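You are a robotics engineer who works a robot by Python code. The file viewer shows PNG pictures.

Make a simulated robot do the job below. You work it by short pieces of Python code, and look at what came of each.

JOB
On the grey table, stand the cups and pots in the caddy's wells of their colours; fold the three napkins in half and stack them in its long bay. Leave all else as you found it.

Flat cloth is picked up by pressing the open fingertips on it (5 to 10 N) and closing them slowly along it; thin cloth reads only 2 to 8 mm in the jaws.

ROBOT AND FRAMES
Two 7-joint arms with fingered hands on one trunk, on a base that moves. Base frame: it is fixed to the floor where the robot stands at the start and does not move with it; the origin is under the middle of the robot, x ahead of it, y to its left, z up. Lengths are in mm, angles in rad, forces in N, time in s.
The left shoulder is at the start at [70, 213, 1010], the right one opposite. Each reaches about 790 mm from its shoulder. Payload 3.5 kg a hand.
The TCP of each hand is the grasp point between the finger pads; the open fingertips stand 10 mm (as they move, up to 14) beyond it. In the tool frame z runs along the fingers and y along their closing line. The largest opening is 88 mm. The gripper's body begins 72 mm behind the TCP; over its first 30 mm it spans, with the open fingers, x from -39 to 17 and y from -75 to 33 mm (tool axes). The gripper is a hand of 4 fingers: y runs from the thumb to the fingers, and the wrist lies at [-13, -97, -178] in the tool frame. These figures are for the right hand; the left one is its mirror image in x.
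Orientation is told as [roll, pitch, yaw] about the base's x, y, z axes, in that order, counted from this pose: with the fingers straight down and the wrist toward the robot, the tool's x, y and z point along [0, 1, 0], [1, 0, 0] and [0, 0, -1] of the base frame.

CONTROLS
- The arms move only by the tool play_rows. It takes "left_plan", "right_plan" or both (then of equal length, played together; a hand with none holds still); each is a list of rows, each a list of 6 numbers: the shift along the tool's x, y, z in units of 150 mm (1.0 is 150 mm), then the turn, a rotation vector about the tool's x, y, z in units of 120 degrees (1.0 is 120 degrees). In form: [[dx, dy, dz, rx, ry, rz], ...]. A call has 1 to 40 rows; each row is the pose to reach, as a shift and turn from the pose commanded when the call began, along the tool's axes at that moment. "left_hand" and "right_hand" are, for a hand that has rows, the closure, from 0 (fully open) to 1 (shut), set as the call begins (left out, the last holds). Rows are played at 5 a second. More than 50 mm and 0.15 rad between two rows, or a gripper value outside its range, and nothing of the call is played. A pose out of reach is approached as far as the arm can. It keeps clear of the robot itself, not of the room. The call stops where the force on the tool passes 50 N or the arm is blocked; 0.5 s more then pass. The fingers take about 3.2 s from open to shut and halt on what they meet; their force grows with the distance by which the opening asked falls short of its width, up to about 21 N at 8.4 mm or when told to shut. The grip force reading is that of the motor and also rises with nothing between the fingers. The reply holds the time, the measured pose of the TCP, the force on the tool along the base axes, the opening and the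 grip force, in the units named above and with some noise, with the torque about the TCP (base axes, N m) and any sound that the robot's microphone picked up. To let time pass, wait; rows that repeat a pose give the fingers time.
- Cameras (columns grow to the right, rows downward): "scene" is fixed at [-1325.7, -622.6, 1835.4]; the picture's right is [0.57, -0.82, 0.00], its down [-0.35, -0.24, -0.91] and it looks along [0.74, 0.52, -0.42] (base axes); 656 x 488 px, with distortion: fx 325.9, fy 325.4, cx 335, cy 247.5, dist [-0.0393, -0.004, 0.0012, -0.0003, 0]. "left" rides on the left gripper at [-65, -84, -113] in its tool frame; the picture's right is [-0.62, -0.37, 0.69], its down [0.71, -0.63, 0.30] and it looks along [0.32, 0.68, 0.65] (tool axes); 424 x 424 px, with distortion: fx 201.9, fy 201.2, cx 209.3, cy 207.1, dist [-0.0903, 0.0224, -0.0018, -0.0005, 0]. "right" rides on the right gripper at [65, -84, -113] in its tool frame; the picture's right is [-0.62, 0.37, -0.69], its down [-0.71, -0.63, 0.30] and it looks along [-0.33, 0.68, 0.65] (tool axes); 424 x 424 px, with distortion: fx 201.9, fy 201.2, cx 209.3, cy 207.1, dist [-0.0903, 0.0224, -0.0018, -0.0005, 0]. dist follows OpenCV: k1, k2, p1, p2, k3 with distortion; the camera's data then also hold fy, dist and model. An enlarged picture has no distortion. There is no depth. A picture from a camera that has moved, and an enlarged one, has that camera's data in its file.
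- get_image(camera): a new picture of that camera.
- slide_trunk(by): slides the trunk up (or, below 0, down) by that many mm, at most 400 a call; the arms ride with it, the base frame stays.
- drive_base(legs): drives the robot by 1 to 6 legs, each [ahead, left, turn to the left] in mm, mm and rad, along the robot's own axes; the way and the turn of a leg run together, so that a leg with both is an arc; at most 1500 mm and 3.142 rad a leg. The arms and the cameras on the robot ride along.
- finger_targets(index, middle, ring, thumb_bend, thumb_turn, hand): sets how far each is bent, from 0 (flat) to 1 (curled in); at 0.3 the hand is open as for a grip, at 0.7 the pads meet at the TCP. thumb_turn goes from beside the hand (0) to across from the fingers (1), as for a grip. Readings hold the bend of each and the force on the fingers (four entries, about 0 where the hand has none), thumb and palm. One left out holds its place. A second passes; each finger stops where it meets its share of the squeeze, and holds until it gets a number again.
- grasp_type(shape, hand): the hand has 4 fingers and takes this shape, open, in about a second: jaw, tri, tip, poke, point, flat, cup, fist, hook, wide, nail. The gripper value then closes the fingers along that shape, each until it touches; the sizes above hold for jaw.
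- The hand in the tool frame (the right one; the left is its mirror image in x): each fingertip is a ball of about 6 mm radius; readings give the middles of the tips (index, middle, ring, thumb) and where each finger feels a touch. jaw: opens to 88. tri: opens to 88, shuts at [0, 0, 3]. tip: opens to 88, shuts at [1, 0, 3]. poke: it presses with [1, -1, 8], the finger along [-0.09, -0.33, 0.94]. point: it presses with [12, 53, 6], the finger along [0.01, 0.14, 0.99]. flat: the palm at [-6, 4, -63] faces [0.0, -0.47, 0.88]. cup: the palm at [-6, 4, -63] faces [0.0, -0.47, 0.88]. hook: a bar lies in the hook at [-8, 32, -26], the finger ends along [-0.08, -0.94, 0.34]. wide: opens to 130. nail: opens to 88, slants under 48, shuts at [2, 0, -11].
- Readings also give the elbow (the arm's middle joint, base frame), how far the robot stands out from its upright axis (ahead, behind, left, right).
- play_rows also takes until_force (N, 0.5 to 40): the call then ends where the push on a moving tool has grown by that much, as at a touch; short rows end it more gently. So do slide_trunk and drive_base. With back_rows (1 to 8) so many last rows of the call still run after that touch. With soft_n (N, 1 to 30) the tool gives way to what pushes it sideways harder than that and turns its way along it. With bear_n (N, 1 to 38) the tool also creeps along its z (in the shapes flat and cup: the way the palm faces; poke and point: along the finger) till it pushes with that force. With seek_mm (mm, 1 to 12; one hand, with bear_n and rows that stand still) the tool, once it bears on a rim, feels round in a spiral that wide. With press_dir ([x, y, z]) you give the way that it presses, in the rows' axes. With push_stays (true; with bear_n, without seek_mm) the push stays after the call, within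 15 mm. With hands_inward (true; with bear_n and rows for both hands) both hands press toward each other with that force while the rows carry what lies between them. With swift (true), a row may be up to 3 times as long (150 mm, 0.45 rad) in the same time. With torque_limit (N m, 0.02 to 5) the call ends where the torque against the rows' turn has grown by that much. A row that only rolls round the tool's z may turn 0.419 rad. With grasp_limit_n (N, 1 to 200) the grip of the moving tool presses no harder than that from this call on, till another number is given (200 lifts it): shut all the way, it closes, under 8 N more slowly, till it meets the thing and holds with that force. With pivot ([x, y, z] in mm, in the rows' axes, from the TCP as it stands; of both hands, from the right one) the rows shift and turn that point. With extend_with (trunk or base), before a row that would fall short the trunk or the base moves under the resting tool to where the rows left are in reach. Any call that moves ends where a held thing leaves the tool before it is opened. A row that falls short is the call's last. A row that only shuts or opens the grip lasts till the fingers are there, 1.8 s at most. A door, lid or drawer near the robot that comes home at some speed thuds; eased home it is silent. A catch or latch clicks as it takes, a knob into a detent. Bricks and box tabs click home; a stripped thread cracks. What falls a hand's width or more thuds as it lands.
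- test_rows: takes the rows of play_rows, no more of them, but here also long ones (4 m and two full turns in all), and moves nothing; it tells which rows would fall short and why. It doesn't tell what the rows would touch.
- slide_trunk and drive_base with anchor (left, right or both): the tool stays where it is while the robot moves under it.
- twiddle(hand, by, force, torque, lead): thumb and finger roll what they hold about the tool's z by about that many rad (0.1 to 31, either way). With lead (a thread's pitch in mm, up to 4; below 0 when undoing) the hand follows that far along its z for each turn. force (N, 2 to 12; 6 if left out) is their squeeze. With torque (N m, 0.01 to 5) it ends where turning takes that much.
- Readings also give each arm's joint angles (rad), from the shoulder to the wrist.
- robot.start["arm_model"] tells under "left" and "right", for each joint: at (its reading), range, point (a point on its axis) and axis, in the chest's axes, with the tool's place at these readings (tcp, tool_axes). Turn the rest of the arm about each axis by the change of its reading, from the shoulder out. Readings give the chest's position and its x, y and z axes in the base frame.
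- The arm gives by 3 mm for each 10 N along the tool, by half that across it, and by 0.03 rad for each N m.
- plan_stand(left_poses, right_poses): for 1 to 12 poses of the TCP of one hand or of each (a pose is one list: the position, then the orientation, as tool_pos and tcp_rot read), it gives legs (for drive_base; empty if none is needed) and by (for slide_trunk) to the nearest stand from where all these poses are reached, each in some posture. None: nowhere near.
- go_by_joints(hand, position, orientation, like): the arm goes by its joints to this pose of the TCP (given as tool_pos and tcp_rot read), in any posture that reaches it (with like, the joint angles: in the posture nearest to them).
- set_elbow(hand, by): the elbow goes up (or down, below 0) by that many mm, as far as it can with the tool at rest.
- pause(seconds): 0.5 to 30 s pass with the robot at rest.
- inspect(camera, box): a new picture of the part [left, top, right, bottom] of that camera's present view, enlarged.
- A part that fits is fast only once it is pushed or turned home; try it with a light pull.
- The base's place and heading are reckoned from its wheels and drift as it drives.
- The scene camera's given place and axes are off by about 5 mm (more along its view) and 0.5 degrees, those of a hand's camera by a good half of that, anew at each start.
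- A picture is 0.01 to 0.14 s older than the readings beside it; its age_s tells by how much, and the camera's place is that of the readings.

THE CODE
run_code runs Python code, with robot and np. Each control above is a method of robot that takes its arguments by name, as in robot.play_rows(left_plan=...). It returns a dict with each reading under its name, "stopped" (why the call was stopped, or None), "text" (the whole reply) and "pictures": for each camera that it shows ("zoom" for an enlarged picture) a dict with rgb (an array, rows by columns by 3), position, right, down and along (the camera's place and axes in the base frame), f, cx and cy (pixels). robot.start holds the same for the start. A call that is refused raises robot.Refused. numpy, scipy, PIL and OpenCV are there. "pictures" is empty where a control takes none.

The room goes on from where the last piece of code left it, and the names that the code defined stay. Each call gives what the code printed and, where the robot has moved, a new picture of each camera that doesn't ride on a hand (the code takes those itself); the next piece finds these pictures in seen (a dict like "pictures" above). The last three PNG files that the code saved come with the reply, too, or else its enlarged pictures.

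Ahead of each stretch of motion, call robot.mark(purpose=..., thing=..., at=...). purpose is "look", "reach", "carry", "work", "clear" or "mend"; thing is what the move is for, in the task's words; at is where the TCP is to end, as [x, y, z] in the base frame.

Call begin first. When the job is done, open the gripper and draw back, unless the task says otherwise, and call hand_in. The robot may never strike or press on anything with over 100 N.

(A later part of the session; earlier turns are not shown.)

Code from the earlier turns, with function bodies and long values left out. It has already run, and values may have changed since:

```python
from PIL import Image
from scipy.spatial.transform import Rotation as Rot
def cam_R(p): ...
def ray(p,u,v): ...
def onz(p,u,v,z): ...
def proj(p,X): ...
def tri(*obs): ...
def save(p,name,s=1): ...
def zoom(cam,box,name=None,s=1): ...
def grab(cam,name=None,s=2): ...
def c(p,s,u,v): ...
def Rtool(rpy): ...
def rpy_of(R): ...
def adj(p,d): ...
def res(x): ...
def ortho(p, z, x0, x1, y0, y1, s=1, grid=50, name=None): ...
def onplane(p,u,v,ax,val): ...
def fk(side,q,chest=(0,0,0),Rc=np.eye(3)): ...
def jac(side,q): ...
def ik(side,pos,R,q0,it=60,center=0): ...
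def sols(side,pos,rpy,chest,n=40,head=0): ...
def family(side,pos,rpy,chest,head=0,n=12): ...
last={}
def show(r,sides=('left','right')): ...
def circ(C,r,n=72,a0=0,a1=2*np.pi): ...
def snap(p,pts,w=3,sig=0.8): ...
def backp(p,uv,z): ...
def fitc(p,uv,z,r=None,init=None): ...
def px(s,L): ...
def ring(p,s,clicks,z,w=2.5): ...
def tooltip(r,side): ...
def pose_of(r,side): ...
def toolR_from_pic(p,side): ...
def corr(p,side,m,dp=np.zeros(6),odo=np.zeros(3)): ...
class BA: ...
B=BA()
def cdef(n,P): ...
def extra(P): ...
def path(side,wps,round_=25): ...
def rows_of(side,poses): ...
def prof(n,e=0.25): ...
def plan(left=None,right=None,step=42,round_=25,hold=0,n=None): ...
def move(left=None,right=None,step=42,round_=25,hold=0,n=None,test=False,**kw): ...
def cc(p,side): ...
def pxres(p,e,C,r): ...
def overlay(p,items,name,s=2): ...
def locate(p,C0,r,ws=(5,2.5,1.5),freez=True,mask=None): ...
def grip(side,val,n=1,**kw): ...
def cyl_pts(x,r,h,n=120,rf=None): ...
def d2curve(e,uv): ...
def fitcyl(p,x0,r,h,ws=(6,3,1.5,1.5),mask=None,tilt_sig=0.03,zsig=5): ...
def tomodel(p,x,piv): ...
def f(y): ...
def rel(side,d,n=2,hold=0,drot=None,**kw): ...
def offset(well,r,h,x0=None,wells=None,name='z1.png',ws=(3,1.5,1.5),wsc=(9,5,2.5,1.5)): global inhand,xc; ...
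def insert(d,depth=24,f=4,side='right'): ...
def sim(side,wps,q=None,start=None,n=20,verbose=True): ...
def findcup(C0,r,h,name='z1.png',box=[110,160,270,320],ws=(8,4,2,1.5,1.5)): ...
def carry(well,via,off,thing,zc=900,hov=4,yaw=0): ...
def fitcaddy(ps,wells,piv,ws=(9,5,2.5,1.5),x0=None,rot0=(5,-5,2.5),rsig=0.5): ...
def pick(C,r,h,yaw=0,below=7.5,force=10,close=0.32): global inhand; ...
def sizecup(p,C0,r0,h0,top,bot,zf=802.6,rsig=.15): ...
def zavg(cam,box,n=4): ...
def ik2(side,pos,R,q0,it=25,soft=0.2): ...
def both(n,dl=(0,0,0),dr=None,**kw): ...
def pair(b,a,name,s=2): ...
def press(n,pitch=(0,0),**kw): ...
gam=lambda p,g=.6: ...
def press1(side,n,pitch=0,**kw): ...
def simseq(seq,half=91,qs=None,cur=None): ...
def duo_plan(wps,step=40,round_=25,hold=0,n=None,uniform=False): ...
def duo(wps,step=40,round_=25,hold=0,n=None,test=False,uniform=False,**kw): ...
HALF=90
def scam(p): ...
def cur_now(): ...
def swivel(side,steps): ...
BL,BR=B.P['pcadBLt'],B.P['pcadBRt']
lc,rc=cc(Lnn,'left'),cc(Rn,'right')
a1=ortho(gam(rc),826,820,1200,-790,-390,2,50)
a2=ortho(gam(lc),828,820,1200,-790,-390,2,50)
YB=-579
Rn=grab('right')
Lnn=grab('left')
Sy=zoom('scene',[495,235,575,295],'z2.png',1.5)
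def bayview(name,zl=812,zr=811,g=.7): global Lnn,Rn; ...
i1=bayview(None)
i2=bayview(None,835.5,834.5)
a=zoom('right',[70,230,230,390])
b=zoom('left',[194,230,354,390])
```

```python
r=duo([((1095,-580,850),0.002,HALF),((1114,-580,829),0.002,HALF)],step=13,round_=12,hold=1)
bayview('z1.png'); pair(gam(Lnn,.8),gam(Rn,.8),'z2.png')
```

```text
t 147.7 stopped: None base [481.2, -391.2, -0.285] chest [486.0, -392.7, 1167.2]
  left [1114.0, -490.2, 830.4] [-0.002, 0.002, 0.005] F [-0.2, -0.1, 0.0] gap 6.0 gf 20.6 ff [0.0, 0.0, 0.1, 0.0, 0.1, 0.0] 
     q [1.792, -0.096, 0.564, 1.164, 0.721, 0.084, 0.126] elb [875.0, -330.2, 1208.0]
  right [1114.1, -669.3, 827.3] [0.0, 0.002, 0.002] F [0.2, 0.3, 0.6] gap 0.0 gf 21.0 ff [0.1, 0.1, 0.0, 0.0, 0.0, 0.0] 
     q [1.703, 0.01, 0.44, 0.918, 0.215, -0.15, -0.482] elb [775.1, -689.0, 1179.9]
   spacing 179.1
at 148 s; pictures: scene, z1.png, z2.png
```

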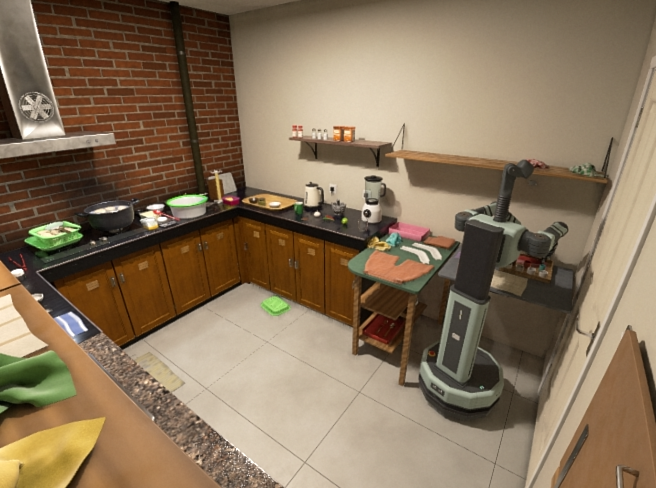

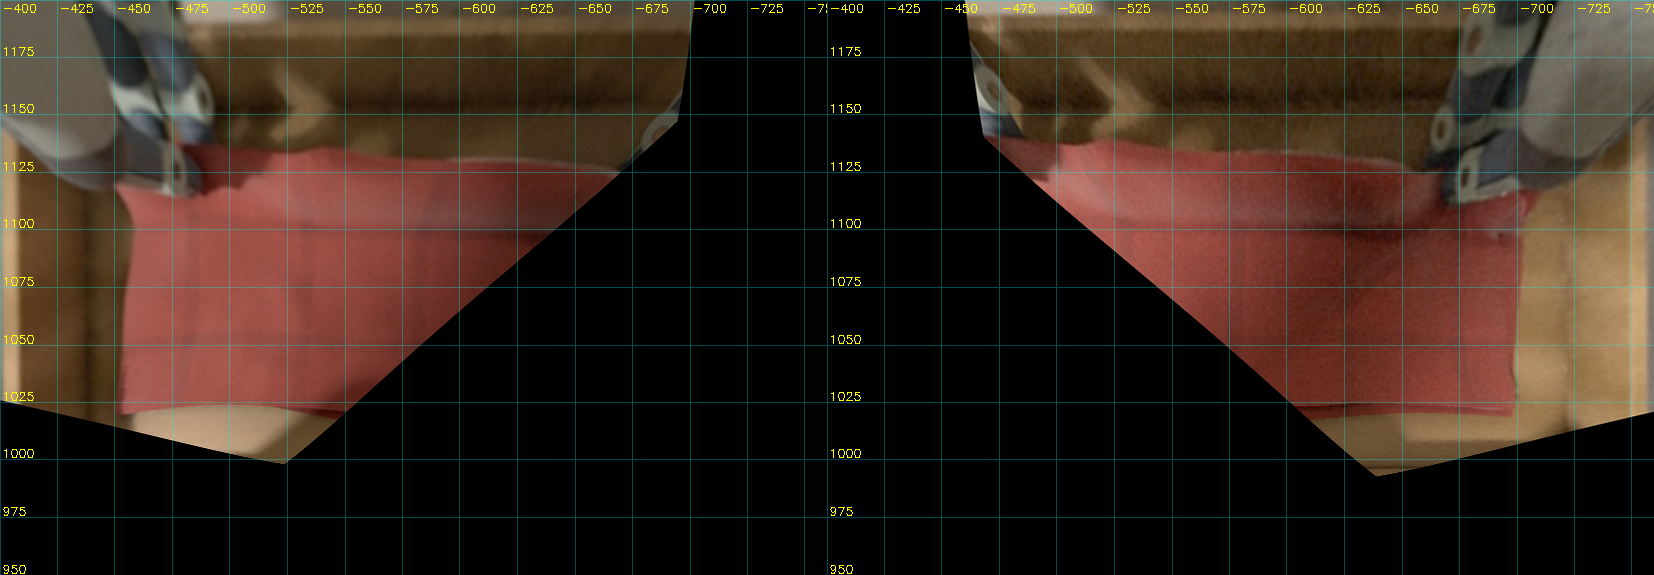

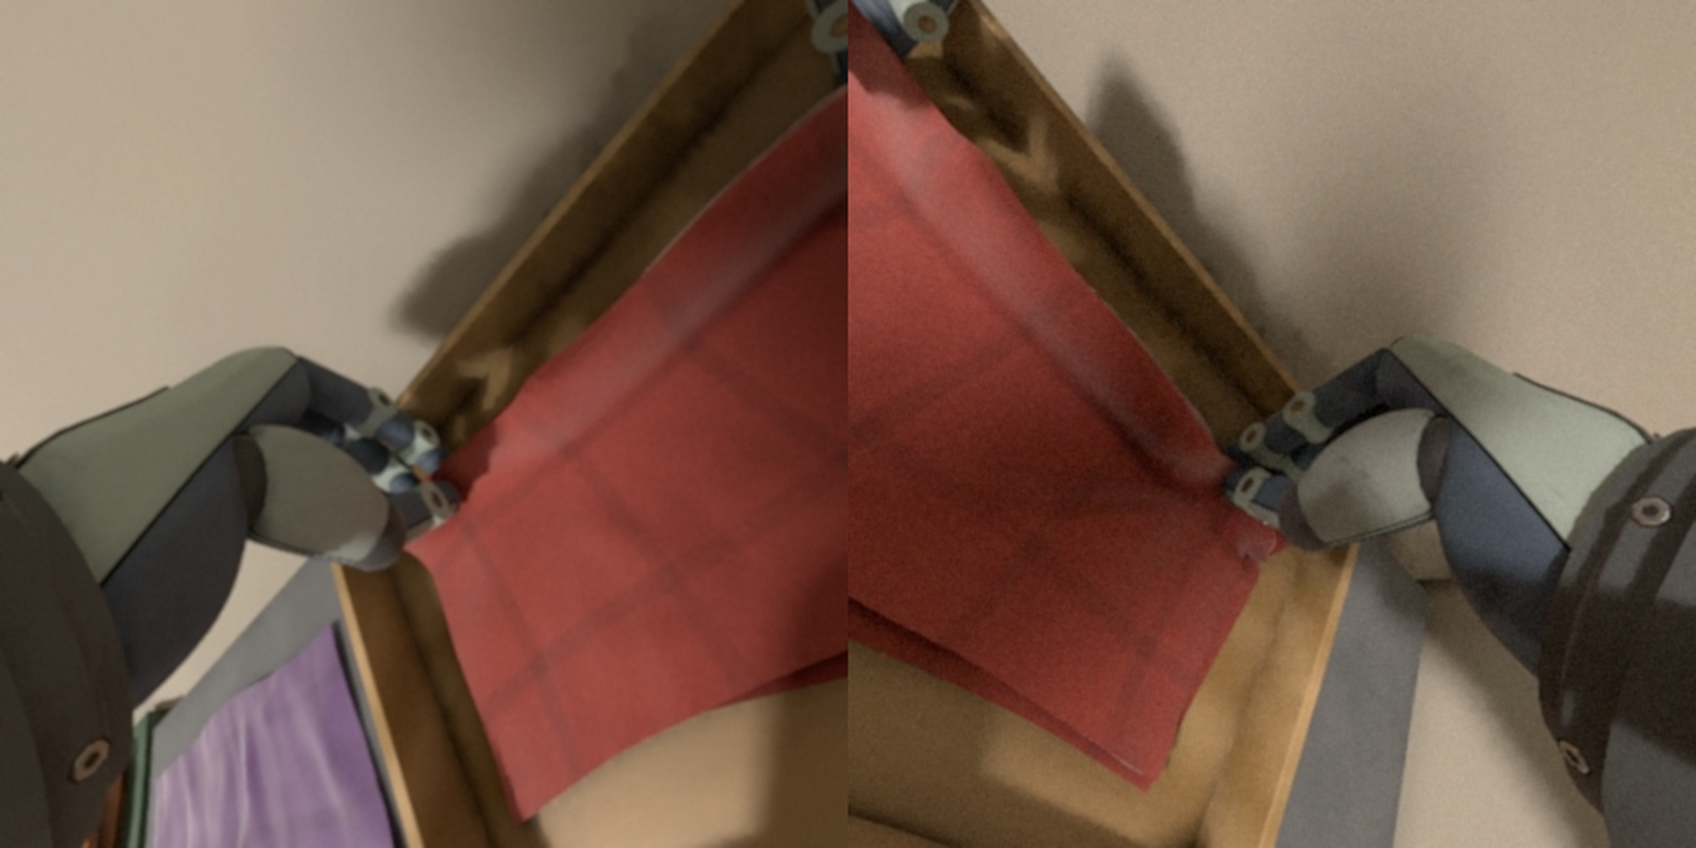

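```python
robot.mark(purpose='clear',thing='red napkin in the long bay',at=[1095,-580,900])
r=both(4,(-2,0,2),left_hand=0.68,right_hand=0.68)
a=zoom('right',[120,160,280,320]); b=zoom('left',[144,160,304,320]); pair(gam(b),gam(a),'z3.png')
r=duo([((1110,-580,860),0.002,HALF),((1085,-580,915),0.002,HALF+2)],step=20,round_=12,hold=1)
bayview('z1.png'); pair(gam(Lnn,.8),gam(Rn,.8),'z2.png')
```

```text
t 149.4 stopped: None base [481.2, -391.2, -0.285] chest [485.7, -392.8, 1167.2]
  left [1111.2, -490.3, 832.1] [-0.003, 0.0, 0.005] F [-1.8, 0.0, -0.1] gap 28.3 gf 0.1 ff [0.0, 1.5, 0.0, 0.0, 0.0, 0.0] 
     q [1.799, -0.094, 0.567, 1.182, 0.726, 0.089, 0.133] elb [873.9, -328.9, 1210.0]
  right [1112.1, -670.7, 829.2] [0.0, 0.0, 0.0] F [0.2, -0.2, 0.1] gap 25.7 gf 0.0 ff [0.1, 0.0, 0.0, 0.1, 0.1, 0.0] 
     q [1.714, 0.019, 0.44, 0.939, 0.215, -0.141, -0.482] elb [774.9, -691.1, 1184.1]
   tips L [[-6.8, 19.6, 3.3], [6.7, 20.6, 2.9], [21.2, -6.9, -47.0], [0.8, -20.8, 2.0]] 
   tips R [[7.9, 20.4, 3.5], [-6.9, 20.6, 2.4], [-20.7, -6.0, -45.5], [-0.1, -21.1, 2.5]]
t 151.2 stopped: None base [481.2, -391.2, -0.285] chest [485.9, -392.7, 1166.9]
  left [1085.6, -487.6, 917.1] [0.0, 0.0, -0.003] F [-0.1, -0.3, -0.2] gap 28.3 gf 0.2 ff [0.0, 0.1, 0.0, 0.0, 0.0, 0.1] 
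     q [2.047, -0.026, 0.675, 1.438, 0.838, 0.059, 0.18] elb [862.0, -307.2, 1281.9]
  right [1085.0, -671.5, 914.0] [0.002, 0.0, 0.0] F [0.1, -0.3, 0.4] gap 25.7 gf 0.1 ff [0.0, 0.1, 0.0, 0.1, 0.0, 0.1] 
     q [2.012, 0.105, 0.464, 1.283, 0.269, -0.112, -0.443] elb [750.1, -709.9, 1269.9]
   spacing 183.9
at 151 s; pictures: scene, z3.png, z1.png, z2.png
```

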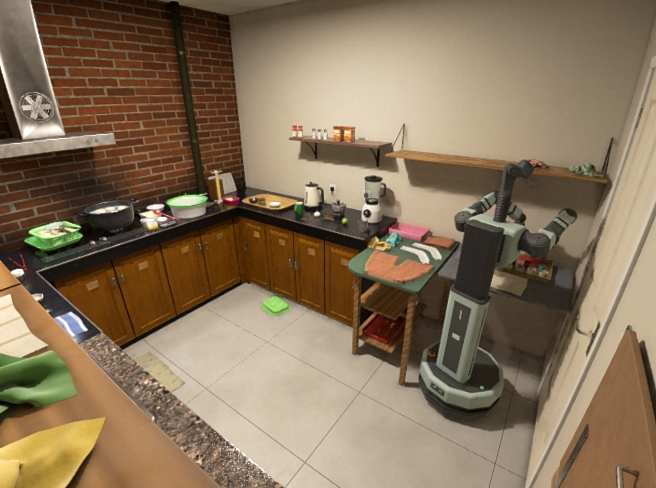

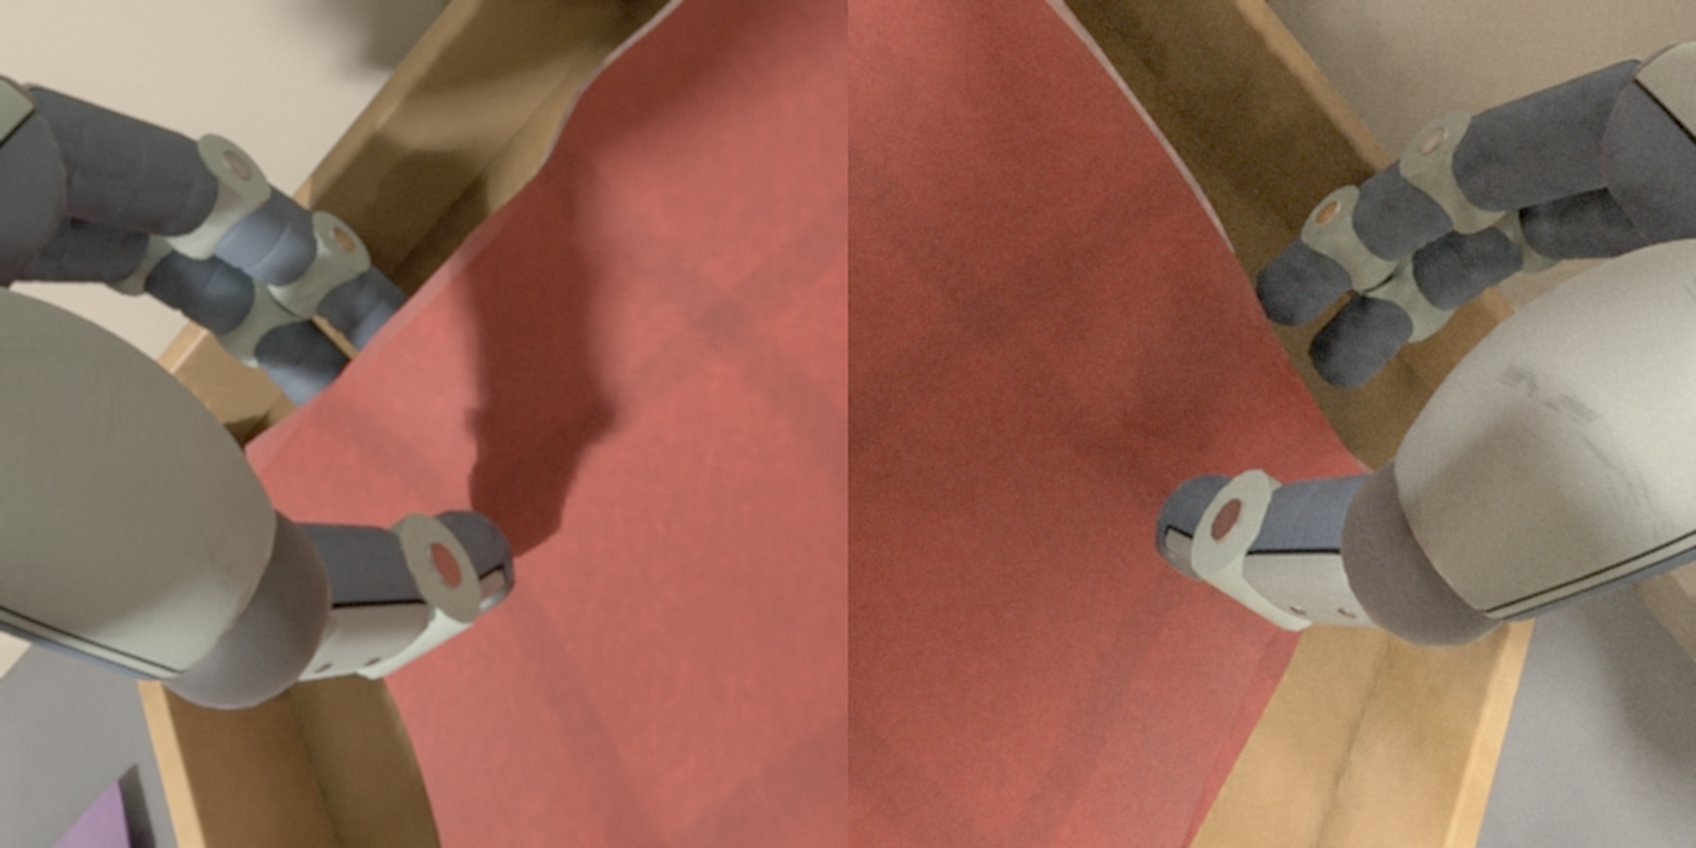

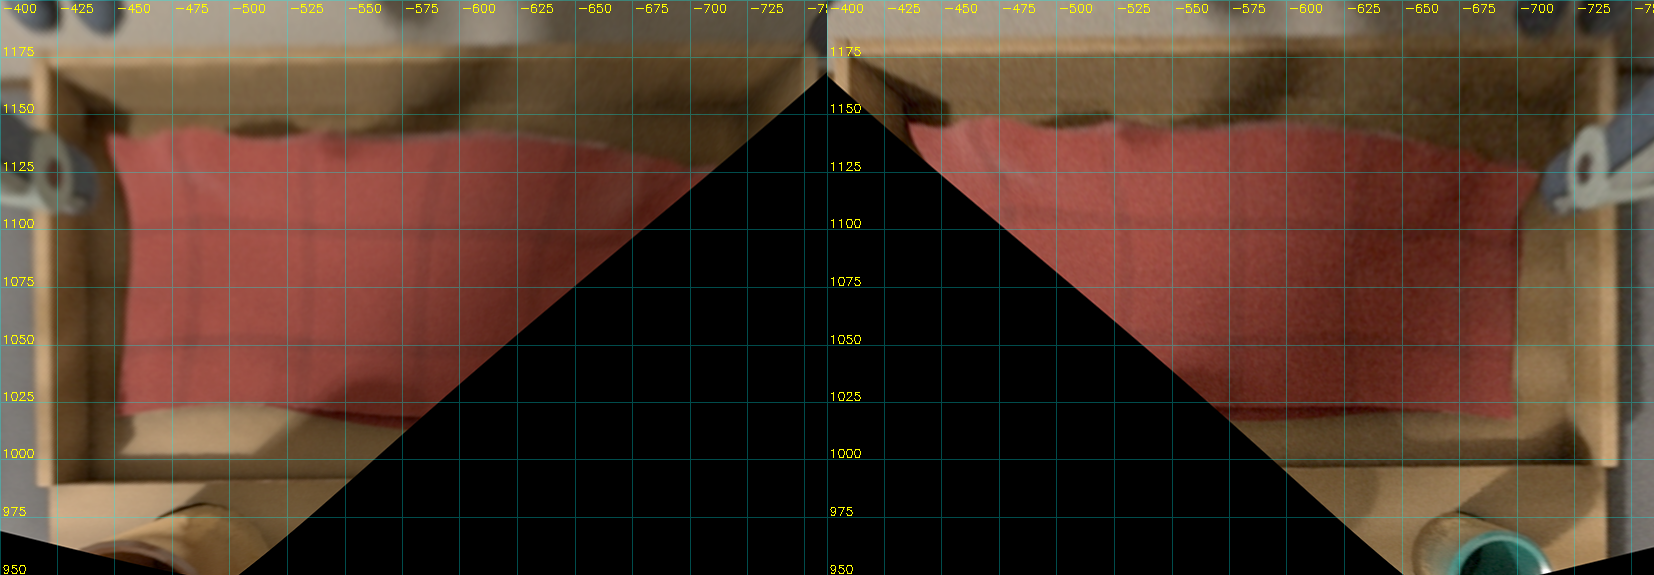

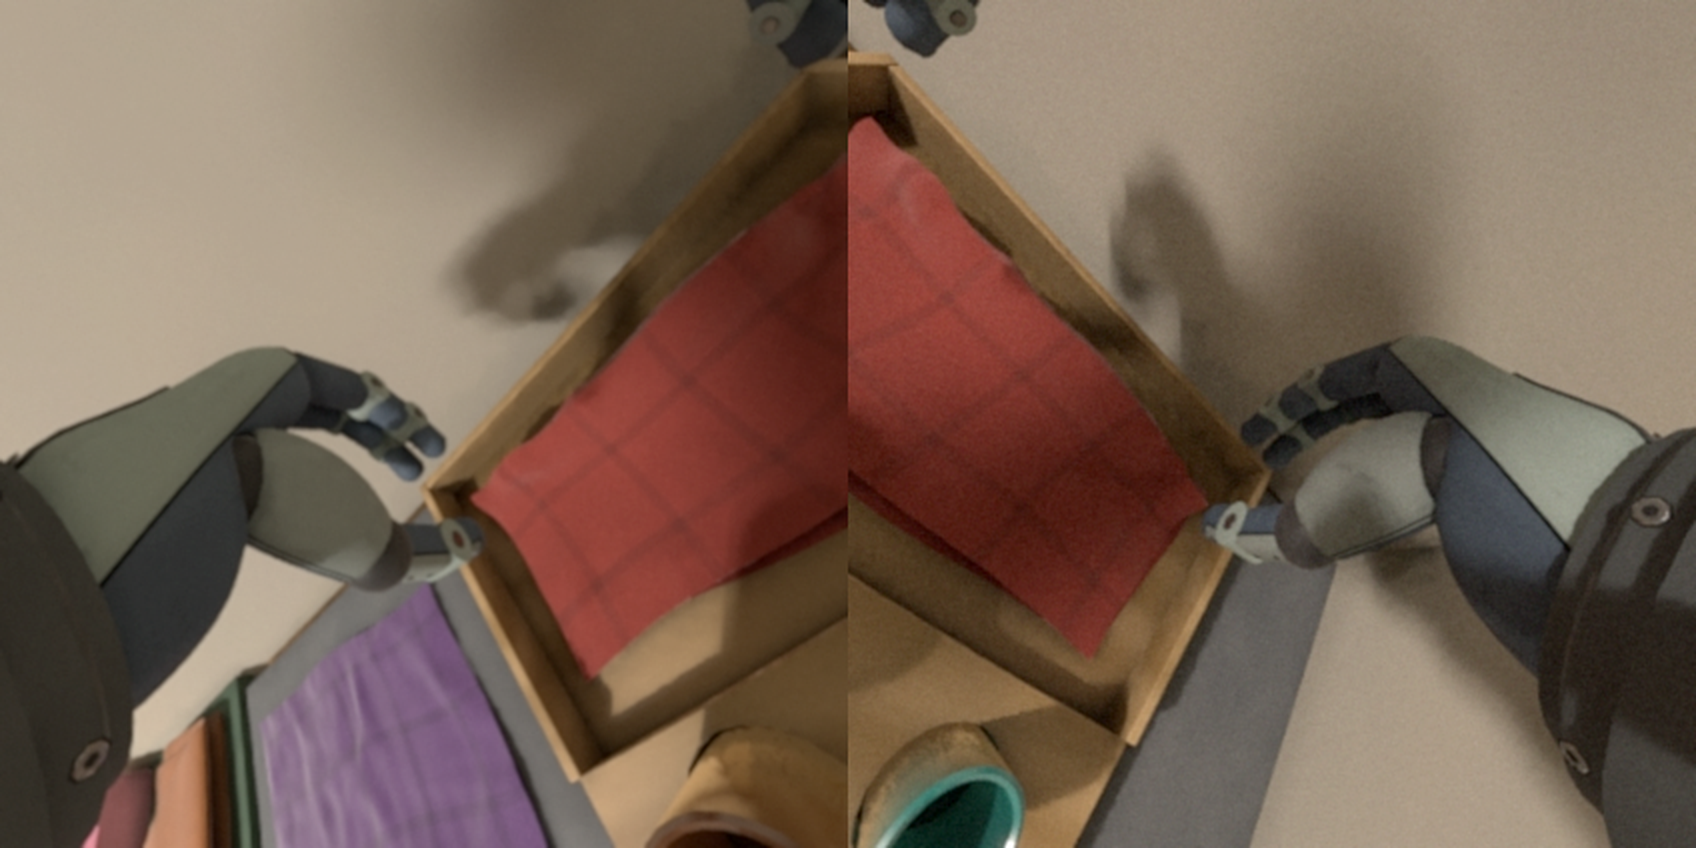

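```python
Sy=zoom('scene',[512,246,562,284],'z1.png',1.5)
a=zoom('right',[110,190,220,300]); b=zoom('left',[200,200,310,310]); pair(gam(b),gam(a),'z2.png')
```

```text
at 151 s; pictures: z1.png, z2.png
```

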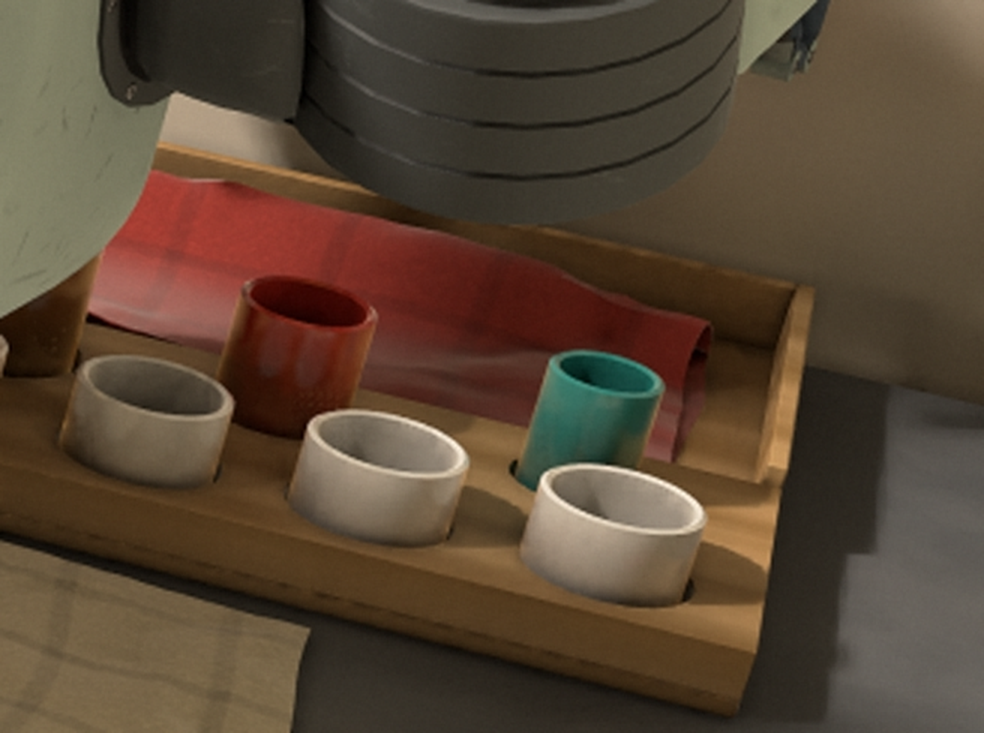

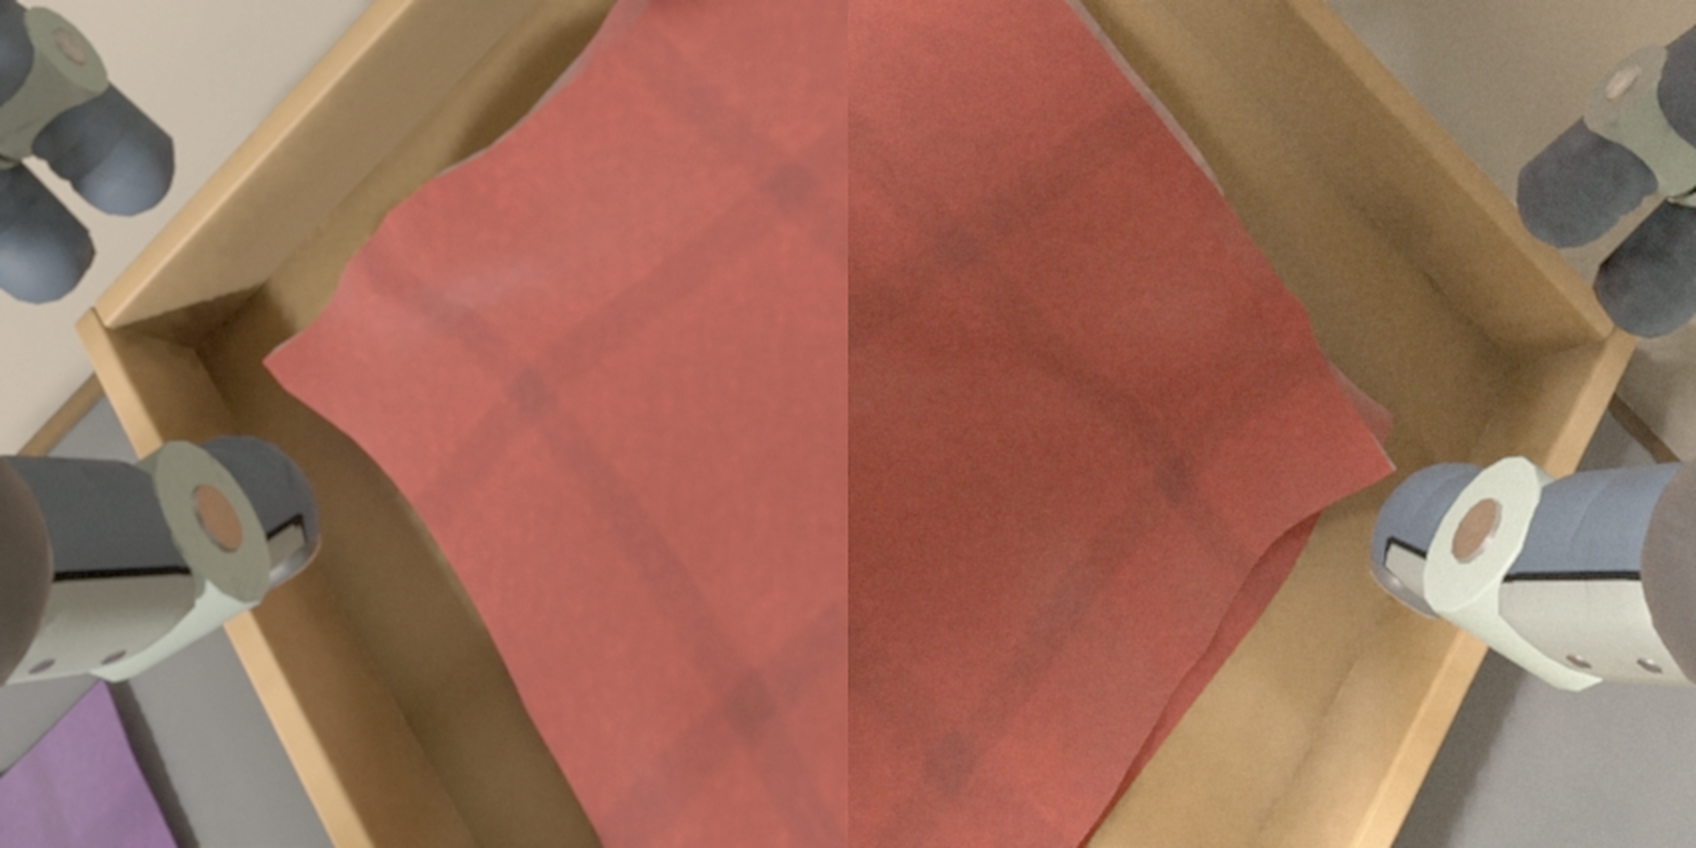

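```python
def shift(p,d): q=dict(p); q['position']=np.array(p['position'])+d; return q
ss=scam(Sy); ra=cc(a,'right')
Xc,e=tri(c(ss,1.5,815,288),c(ra,2,1635-848,340)); print('caddy BR',Xc,e)
ss=shift(ss,[0,onz(*c(ra,2,1635-848,340),834.5)[1]-onz(*c(ss,1.5,815,288),834.5)[1],0])
print(onz(*c(ra,2,1635-848,340),834.5),onz(*c(ss,1.5,815,288),834.5))
print('fold R',tri(c(ss,1.5,712,322),c(ra,2,547,468)))
rc=cc(Rn,'right')
# fold silhouette: intersect scene rays with the hand camera's silhouette
sil=[(22,116),(60,150),(110,205),(160,260),(215,310),(270,375),(320,440),(359,507)]
curve=np.array([(155,170),(230,181),(330,207),(420,228),(500,252),(560,270),(640,305),(712,322)],float)
for uv in sil:
    zs=np.arange(810,860,.5); X=np.array([onz(*c(rc,2,*uv),z) for z in zs]); pp=(proj(ss,X)+.5)*1.5-.5
    dd=pp[:,1]-np.interp(pp[:,0],curve[:,0],curve[:,1]); i=np.argmin(np.abs(dd)); print(uv,X[i],pp[i])
```

```text
caddy BR [1170.16 -733.13  829.59] [2.2, 2.2]
[1164.2  -727.59  834.5 ] [1162.03 -727.59  834.5 ]
fold R (array([1110.92, -699.21,  833.63]), [0.0, 0.0])
(22, 116) [1146.7  -434.82  810.  ] [-91.62 159.67]
(60, 150) [1148.57 -454.65  810.5 ] [-34.3  169.76]
(110, 205) [1135.34 -498.25  828.  ] [ 96.56 169.89]
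(160, 260) [1127.13 -536.06  838.5 ] [211.9 178.1]
(215, 310) [1132.03 -568.93  836.  ] [310.9  201.84]
(270, 375) [1128.15 -611.79  836.5 ] [441.19 234.21]
(320, 440) [1123.49 -656.48  833.5 ] [577.41 277.97]
(359, 507) [1109.13 -698.72  834.5 ] [709.89 321.17]
at 151 s; pictures: none, as the robot has not moved
```

```python
def leg_to(x,y,hd):
    x0,y0,h0=last['robot x, y, heading']; th=hd-h0; d=Rot.from_euler('z',-h0).as_matrix()[:2,:2]@[x-x0,y-y0]
    s_,c_=(np.sin(th)/th,(1-np.cos(th))/th) if abs(th)>1e-4 else (1,0)
    a_,l_=np.linalg.solve([[s_,-c_],[c_,s_]],d); return [float(a_),float(l_),float(th)]
Q2=(425,-385,1167,0.2); Q_=(483,-392,1167,-.29)
simseq([('purple',Q2,(999,-253,860)),('purple',Q2,(999,-253,812)),('lift',Q2,(990,-253,960)),('start',Q_,(895,-579,975)),('end',Q_,(1110,-579,850))],half=94,cur=cur_now())
robot.mark(purpose='reach',thing='purple napkin',at=[999,-253,812])
show(robot.drive_base(legs=[leg_to(425,-385,0.2)]))
Rn=grab('right'); Lnn=grab('left'); pair(gam(Lnn,.8),gam(Rn,.8),'z1.png')
def napview(x0,y0,name,zl=806,zr=804):
    a1=ortho(gam(cc(Rn,'right')),zr,x0-160,x0+160,y0-160,y0+160,2.5,25); a2=ortho(gam(cc(Lnn,'left')),zl,x0-160,x0+160,y0-160,y0+160,2.5,25)
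    Image.fromarray(np.hstack([a2,a1])).save(name)
napview(1000,-255,'z2.png')
```

```text
purple  | l e0.000 mg 0.39 q2 0.15 q4 1.48 q5 0.34 elb [ 719.  -74. 1254.] | r e0.000 mg 0.37 q2 -0.03 q4 1.57 q5 0.73 elb [ 803. -498. 1262.]
purple  | l e0.000 mg 0.53 q2 0.13 q4 1.40 q5 0.29 elb [ 730.  -78. 1217.] | r e0.000 mg 0.34 q2 -0.06 q4 1.48 q5 0.69 elb [ 811. -489. 1224.]
lift    | l e0.000 mg 0.54 q2 0.20 q4 1.62 q5 0.43 elb [ 684.  -68. 1323.] | r e0.000 mg 0.35 q2 0.03 q4 1.70 q5 0.81 elb [ 774. -520. 1331.]
start   | l e0.000 mg 0.25 q2 -0.15 q4 2.13 q5 1.02 elb [ 781. -326. 1377.] | r e0.000 mg 0.32 q2 0.51 q4 2.19 q5 0.48 elb [ 626. -793. 1359.]
end     | l e0.000 mg 0.26 q2 -0.12 q4 1.24 q5 0.66 elb [ 869. -334. 1230.] | r e0.000 mg 0.43 q2 0.07 q4 0.95 q5 0.31 elb [ 770. -702. 1191.]
t 153.3 stopped: None base [426.3, -383.0, 0.197] chest [430.6, -384.5, 1166.9]
  left [1005.9, -189.9, 917.1] [0.002, 0.002, 0.48] F [0.0, 0.0, 0.0] gap 28.3 gf 0.1 ff [0.1, 0.0, 0.0, 0.1, 0.1, 0.0] 
     q [2.047, -0.03, 0.675, 1.435, 0.84, 0.056, 0.178] elb [724.8, -135.0, 1281.9]
  right [1090.7, -352.4, 913.8] [0.0, 0.0, 0.485] F [-0.2, 0.0, 0.4] gap 25.7 gf 0.1 ff [0.0, 0.0, 0.1, 0.1, 0.1, 0.0] 
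     q [2.011, 0.103, 0.463, 1.281, 0.269, -0.112, -0.443] elb [813.1, -542.0, 1268.9]
at 153 s; pictures: scene, z1.png, z2.png
```

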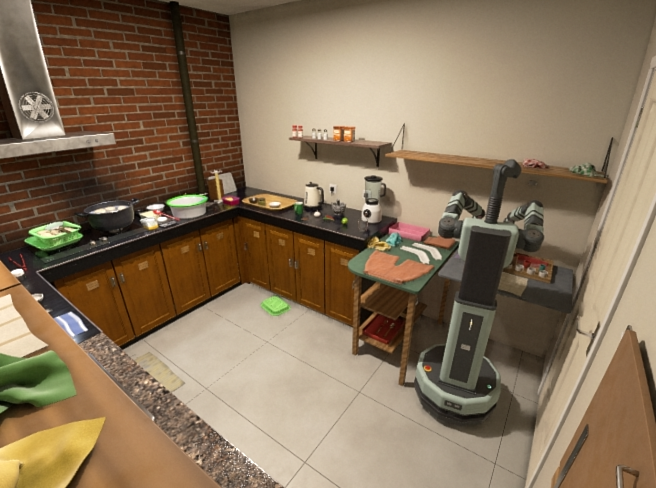

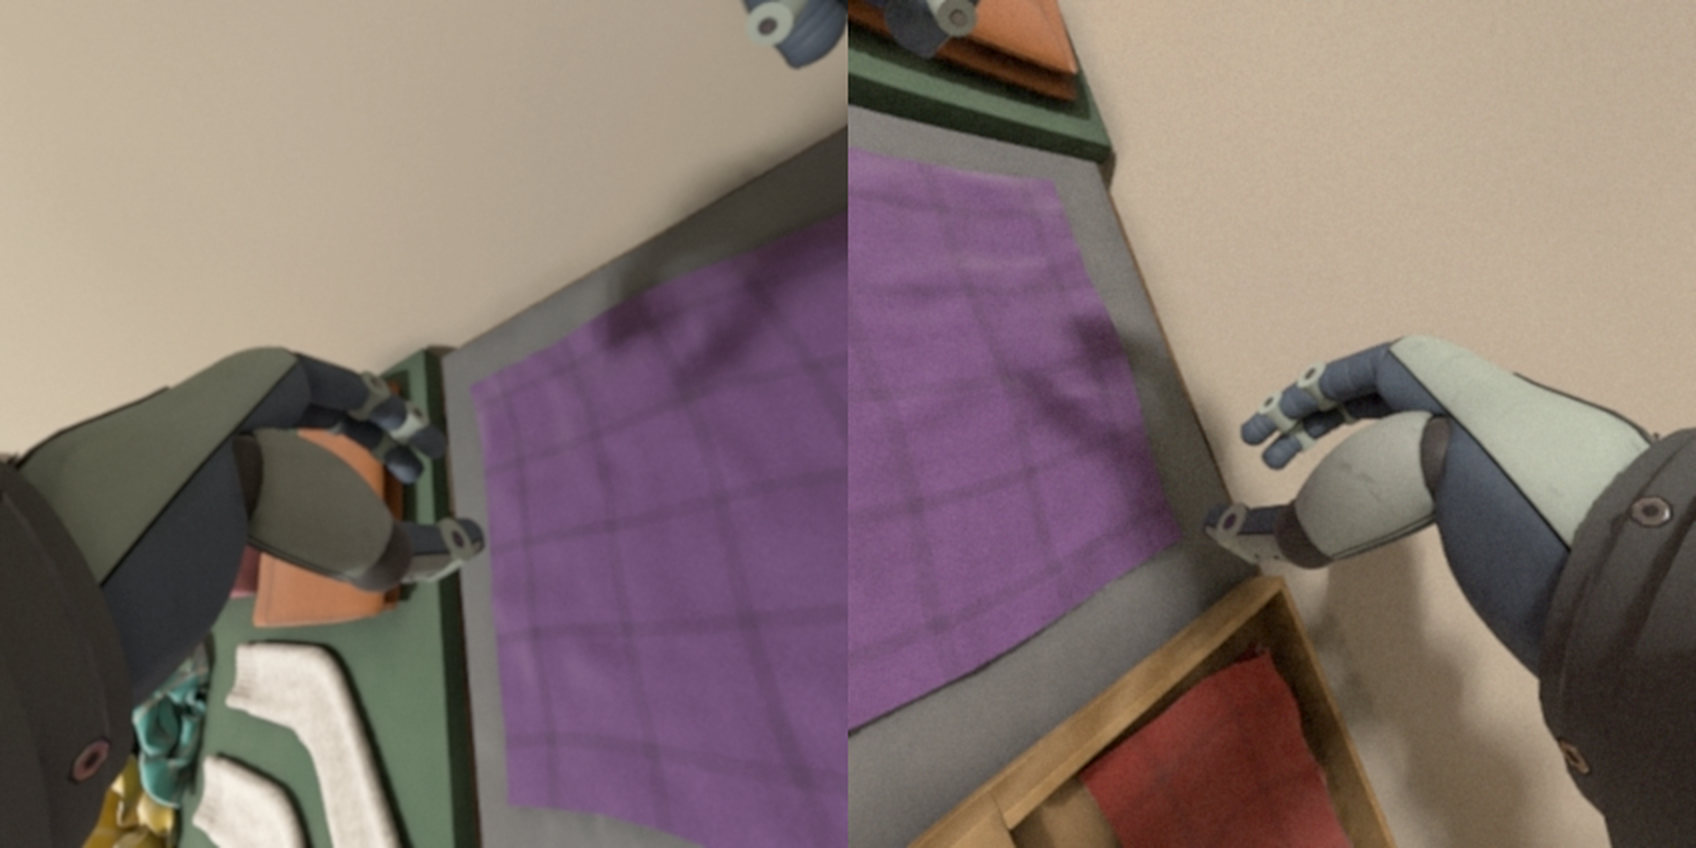

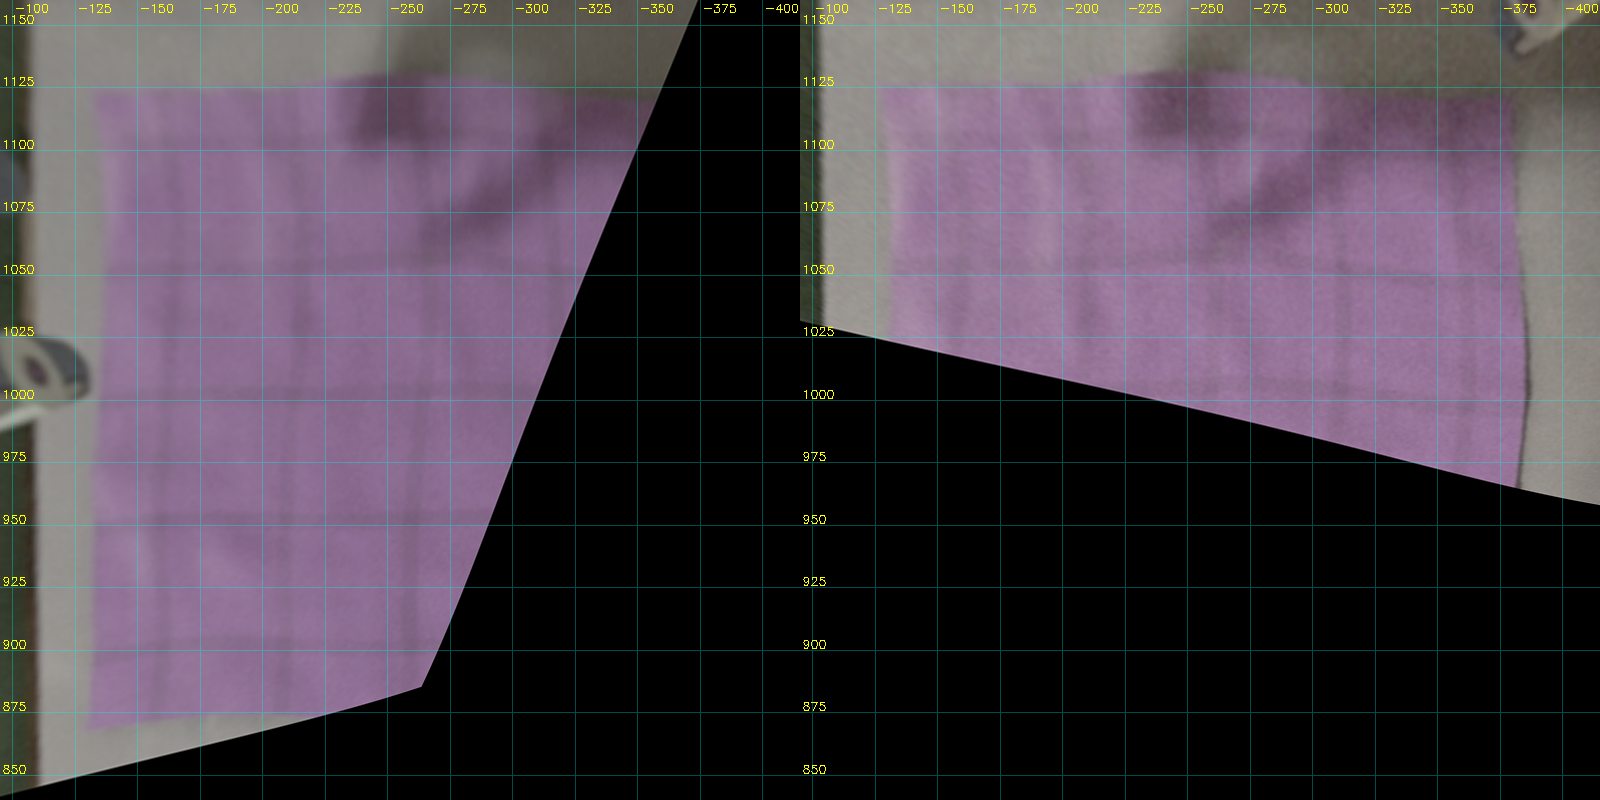

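```python
pL,pR=np.array([999,-164.]),np.array([995.5,-354.])
r=move(left=[((*pL,862),(0,-.008,0)),((*pL,835),None)],right=[((*pR,860),(0,-.008,0)),((*pR,833),None)],step=34,round_=15,left_hand=0.42,right_hand=0.42,hold=1)
if r:
    Rn=grab('right'); Lnn=grab('left'); napview(1000,-255,'z2.png')
```

```text
t 155.9 stopped: None base [426.3, -383.0, 0.197] chest [430.4, -384.1, 1166.9]
  left [999.4, -164.3, 835.6] [0.0, -0.005, 0.0] F [-0.2, -0.4, 0.3] gap 50.9 gf 0.0 ff [0.0, 0.0, 0.0, 0.0, 0.0, 0.1] 
     q [1.911, 0.14, 0.485, 1.487, 0.312, 0.201, -0.368] elb [727.1, -79.0, 1241.0]
  right [994.7, -354.2, 832.7] [0.005, -0.007, 0.003] F [0.2, 0.1, -0.1] gap 52.8 gf 0.0 ff [0.0, 0.0, 0.0, 0.0, 0.0, 0.0] 
     q [1.934, -0.037, 0.565, 1.604, 0.702, 0.304, 0.253] elb [810.1, -498.0, 1248.9]
at 156 s; pictures: scene, z2.png
```

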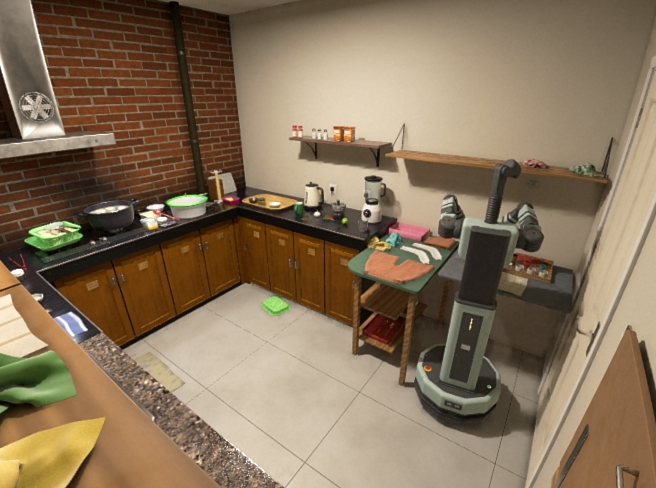

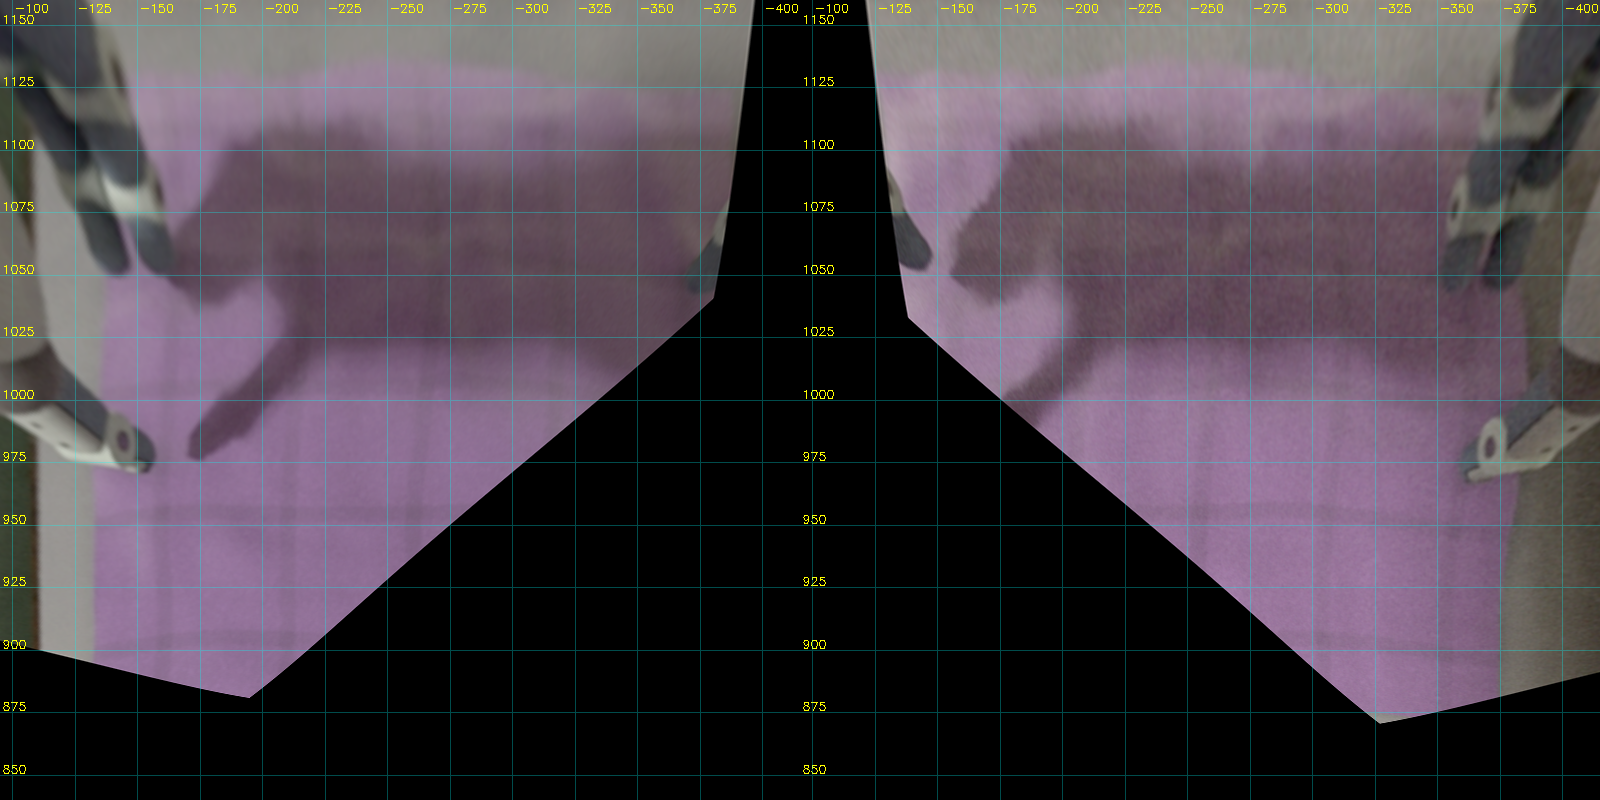

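```python
both(3,(1,0,-14),(0.5,0,-14))
robot.mark(purpose='work',thing='purple napkin: pinch its midline',at=[997,-259,813])
r=press(7,(0,0),bear_n=10)
```

```text
t 157.0 stopped: None base [426.3, -382.9, 0.197] chest [430.6, -384.2, 1166.9]
  left [1000.1, -164.6, 821.4] [0.0, -0.003, -0.002] F [-0.1, -0.4, 0.1] gap 50.9 gf 0.0 ff [0.0, 0.0, 0.0, 0.1, 0.1, 0.0] 
     q [1.873, 0.129, 0.478, 1.457, 0.297, 0.211, -0.374] elb [731.1, -81.0, 1229.9]
  right [995.5, -354.6, 819.0] [0.005, -0.007, 0.003] F [0.0, 0.1, 0.2] gap 52.8 gf 0.0 ff [0.0, 0.0, 0.1, 0.0, 0.0, 0.0] 
     q [1.895, -0.045, 0.552, 1.576, 0.689, 0.319, 0.248] elb [811.9, -495.0, 1238.2]
   tips L [[-7.3, 31.3, 2.7], [8.0, 31.0, 2.9], [21.2, -6.9, -47.0], [0.0, -32.4, 3.0]] 
   tips R [[7.0, 30.9, 4.7], [-7.6, 30.7, 3.3], [-20.7, -6.0, -45.5], [0.2, -32.8, 3.2]]
t 158.9 stopped: None base [426.2, -383.0, 0.197] chest [426.9, -384.8, 1167.1]
  left [1000.9, -164.8, 814.9] [0.0, -0.014, 0.002] F [-1.9, -0.2, 10.2] gap 50.4 gf 0.0 ff [0.0, 0.0, 0.0, 0.1, 0.0, 0.0] 
     q [1.843, 0.122, 0.473, 1.426, 0.283, 0.218, -0.377] elb [733.0, -83.0, 1220.9]
  right [996.1, -354.7, 811.1] [0.0, -0.012, 0.002] F [-1.4, -1.1, 11.5] gap 51.6 gf 0.0 ff [0.1, 0.0, 0.1, 0.1, 0.0, 0.1] 
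     q [1.864, -0.056, 0.541, 1.539, 0.682, 0.321, 0.241] elb [813.0, -491.9, 1228.1]
   tips L [[-7.3, 31.3, 2.7], [6.8, 31.2, 3.1], [21.2, -6.9, -47.0], [0.5, -33.1, 2.2]] 
   tips R [[7.0, 30.9, 4.7], [-8.2, 30.6, 3.4], [-20.7, -6.0, -45.5], [0.2, -32.8, 3.2]]
    left torque [0.1, 0.06, 0.06] load centre x -5.9 None
    right torque [0.03, 0.06, 0.01] load centre x -5.2 None
at 159 s; pictures: scene
```

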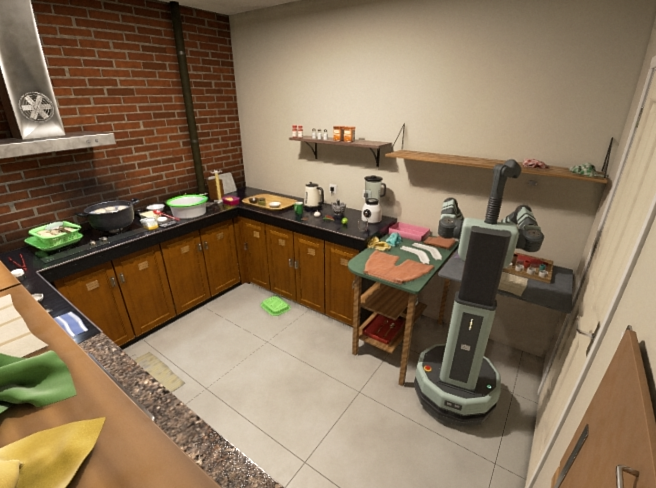

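```python
r=press(5,(0,0),bear_n=10,left_hand=0.7,right_hand=0.7)
Rn=grab('right'); Lnn=grab('left'); napview(1000,-255,'z2.png',808,806); pair(gam(Lnn,.8),gam(Rn,.8),'z1.png')
```

```text
t 161.0 stopped: None base [426.3, -383.0, 0.197] chest [428.4, -385.0, 1166.9]
  left [1004.4, -165.1, 814.2] [-0.003, -0.024, 0.003] F [2.9, 0.1, 10.8] gap 13.2 gf 1.2 ff [0.1, 0.0, 0.0, 0.0, 0.1, 0.0] 
     q [1.84, 0.124, 0.473, 1.422, 0.276, 0.229, -0.379] elb [733.2, -81.9, 1220.8]
  right [999.5, -355.5, 810.7] [0.003, -0.023, -0.001] F [4.1, -1.4, 12.7] gap 13.2 gf 0.9 ff [0.0, 0.0, 0.0, 0.0, 0.1, 0.0] 
     q [1.862, -0.056, 0.538, 1.538, 0.681, 0.333, 0.244] elb [813.0, -491.9, 1228.1]
   tips L [[-6.4, 11.4, 3.3], [7.1, 10.7, 2.5], [21.0, -5.4, -50.8], [-0.3, -10.0, 0.3]] 
   tips R [[6.9, 11.9, 2.7], [-7.7, 11.1, 3.8], [-21.0, -5.3, -50.5], [1.3, -8.0, 0.9]]
    left torque [0.0, -0.1, 0.03] load centre x 9.3 None
    right torque [0.08, -0.1, -0.03] load centre x 7.9 None
at 161 s; pictures: scene, z2.png, z1.png
```

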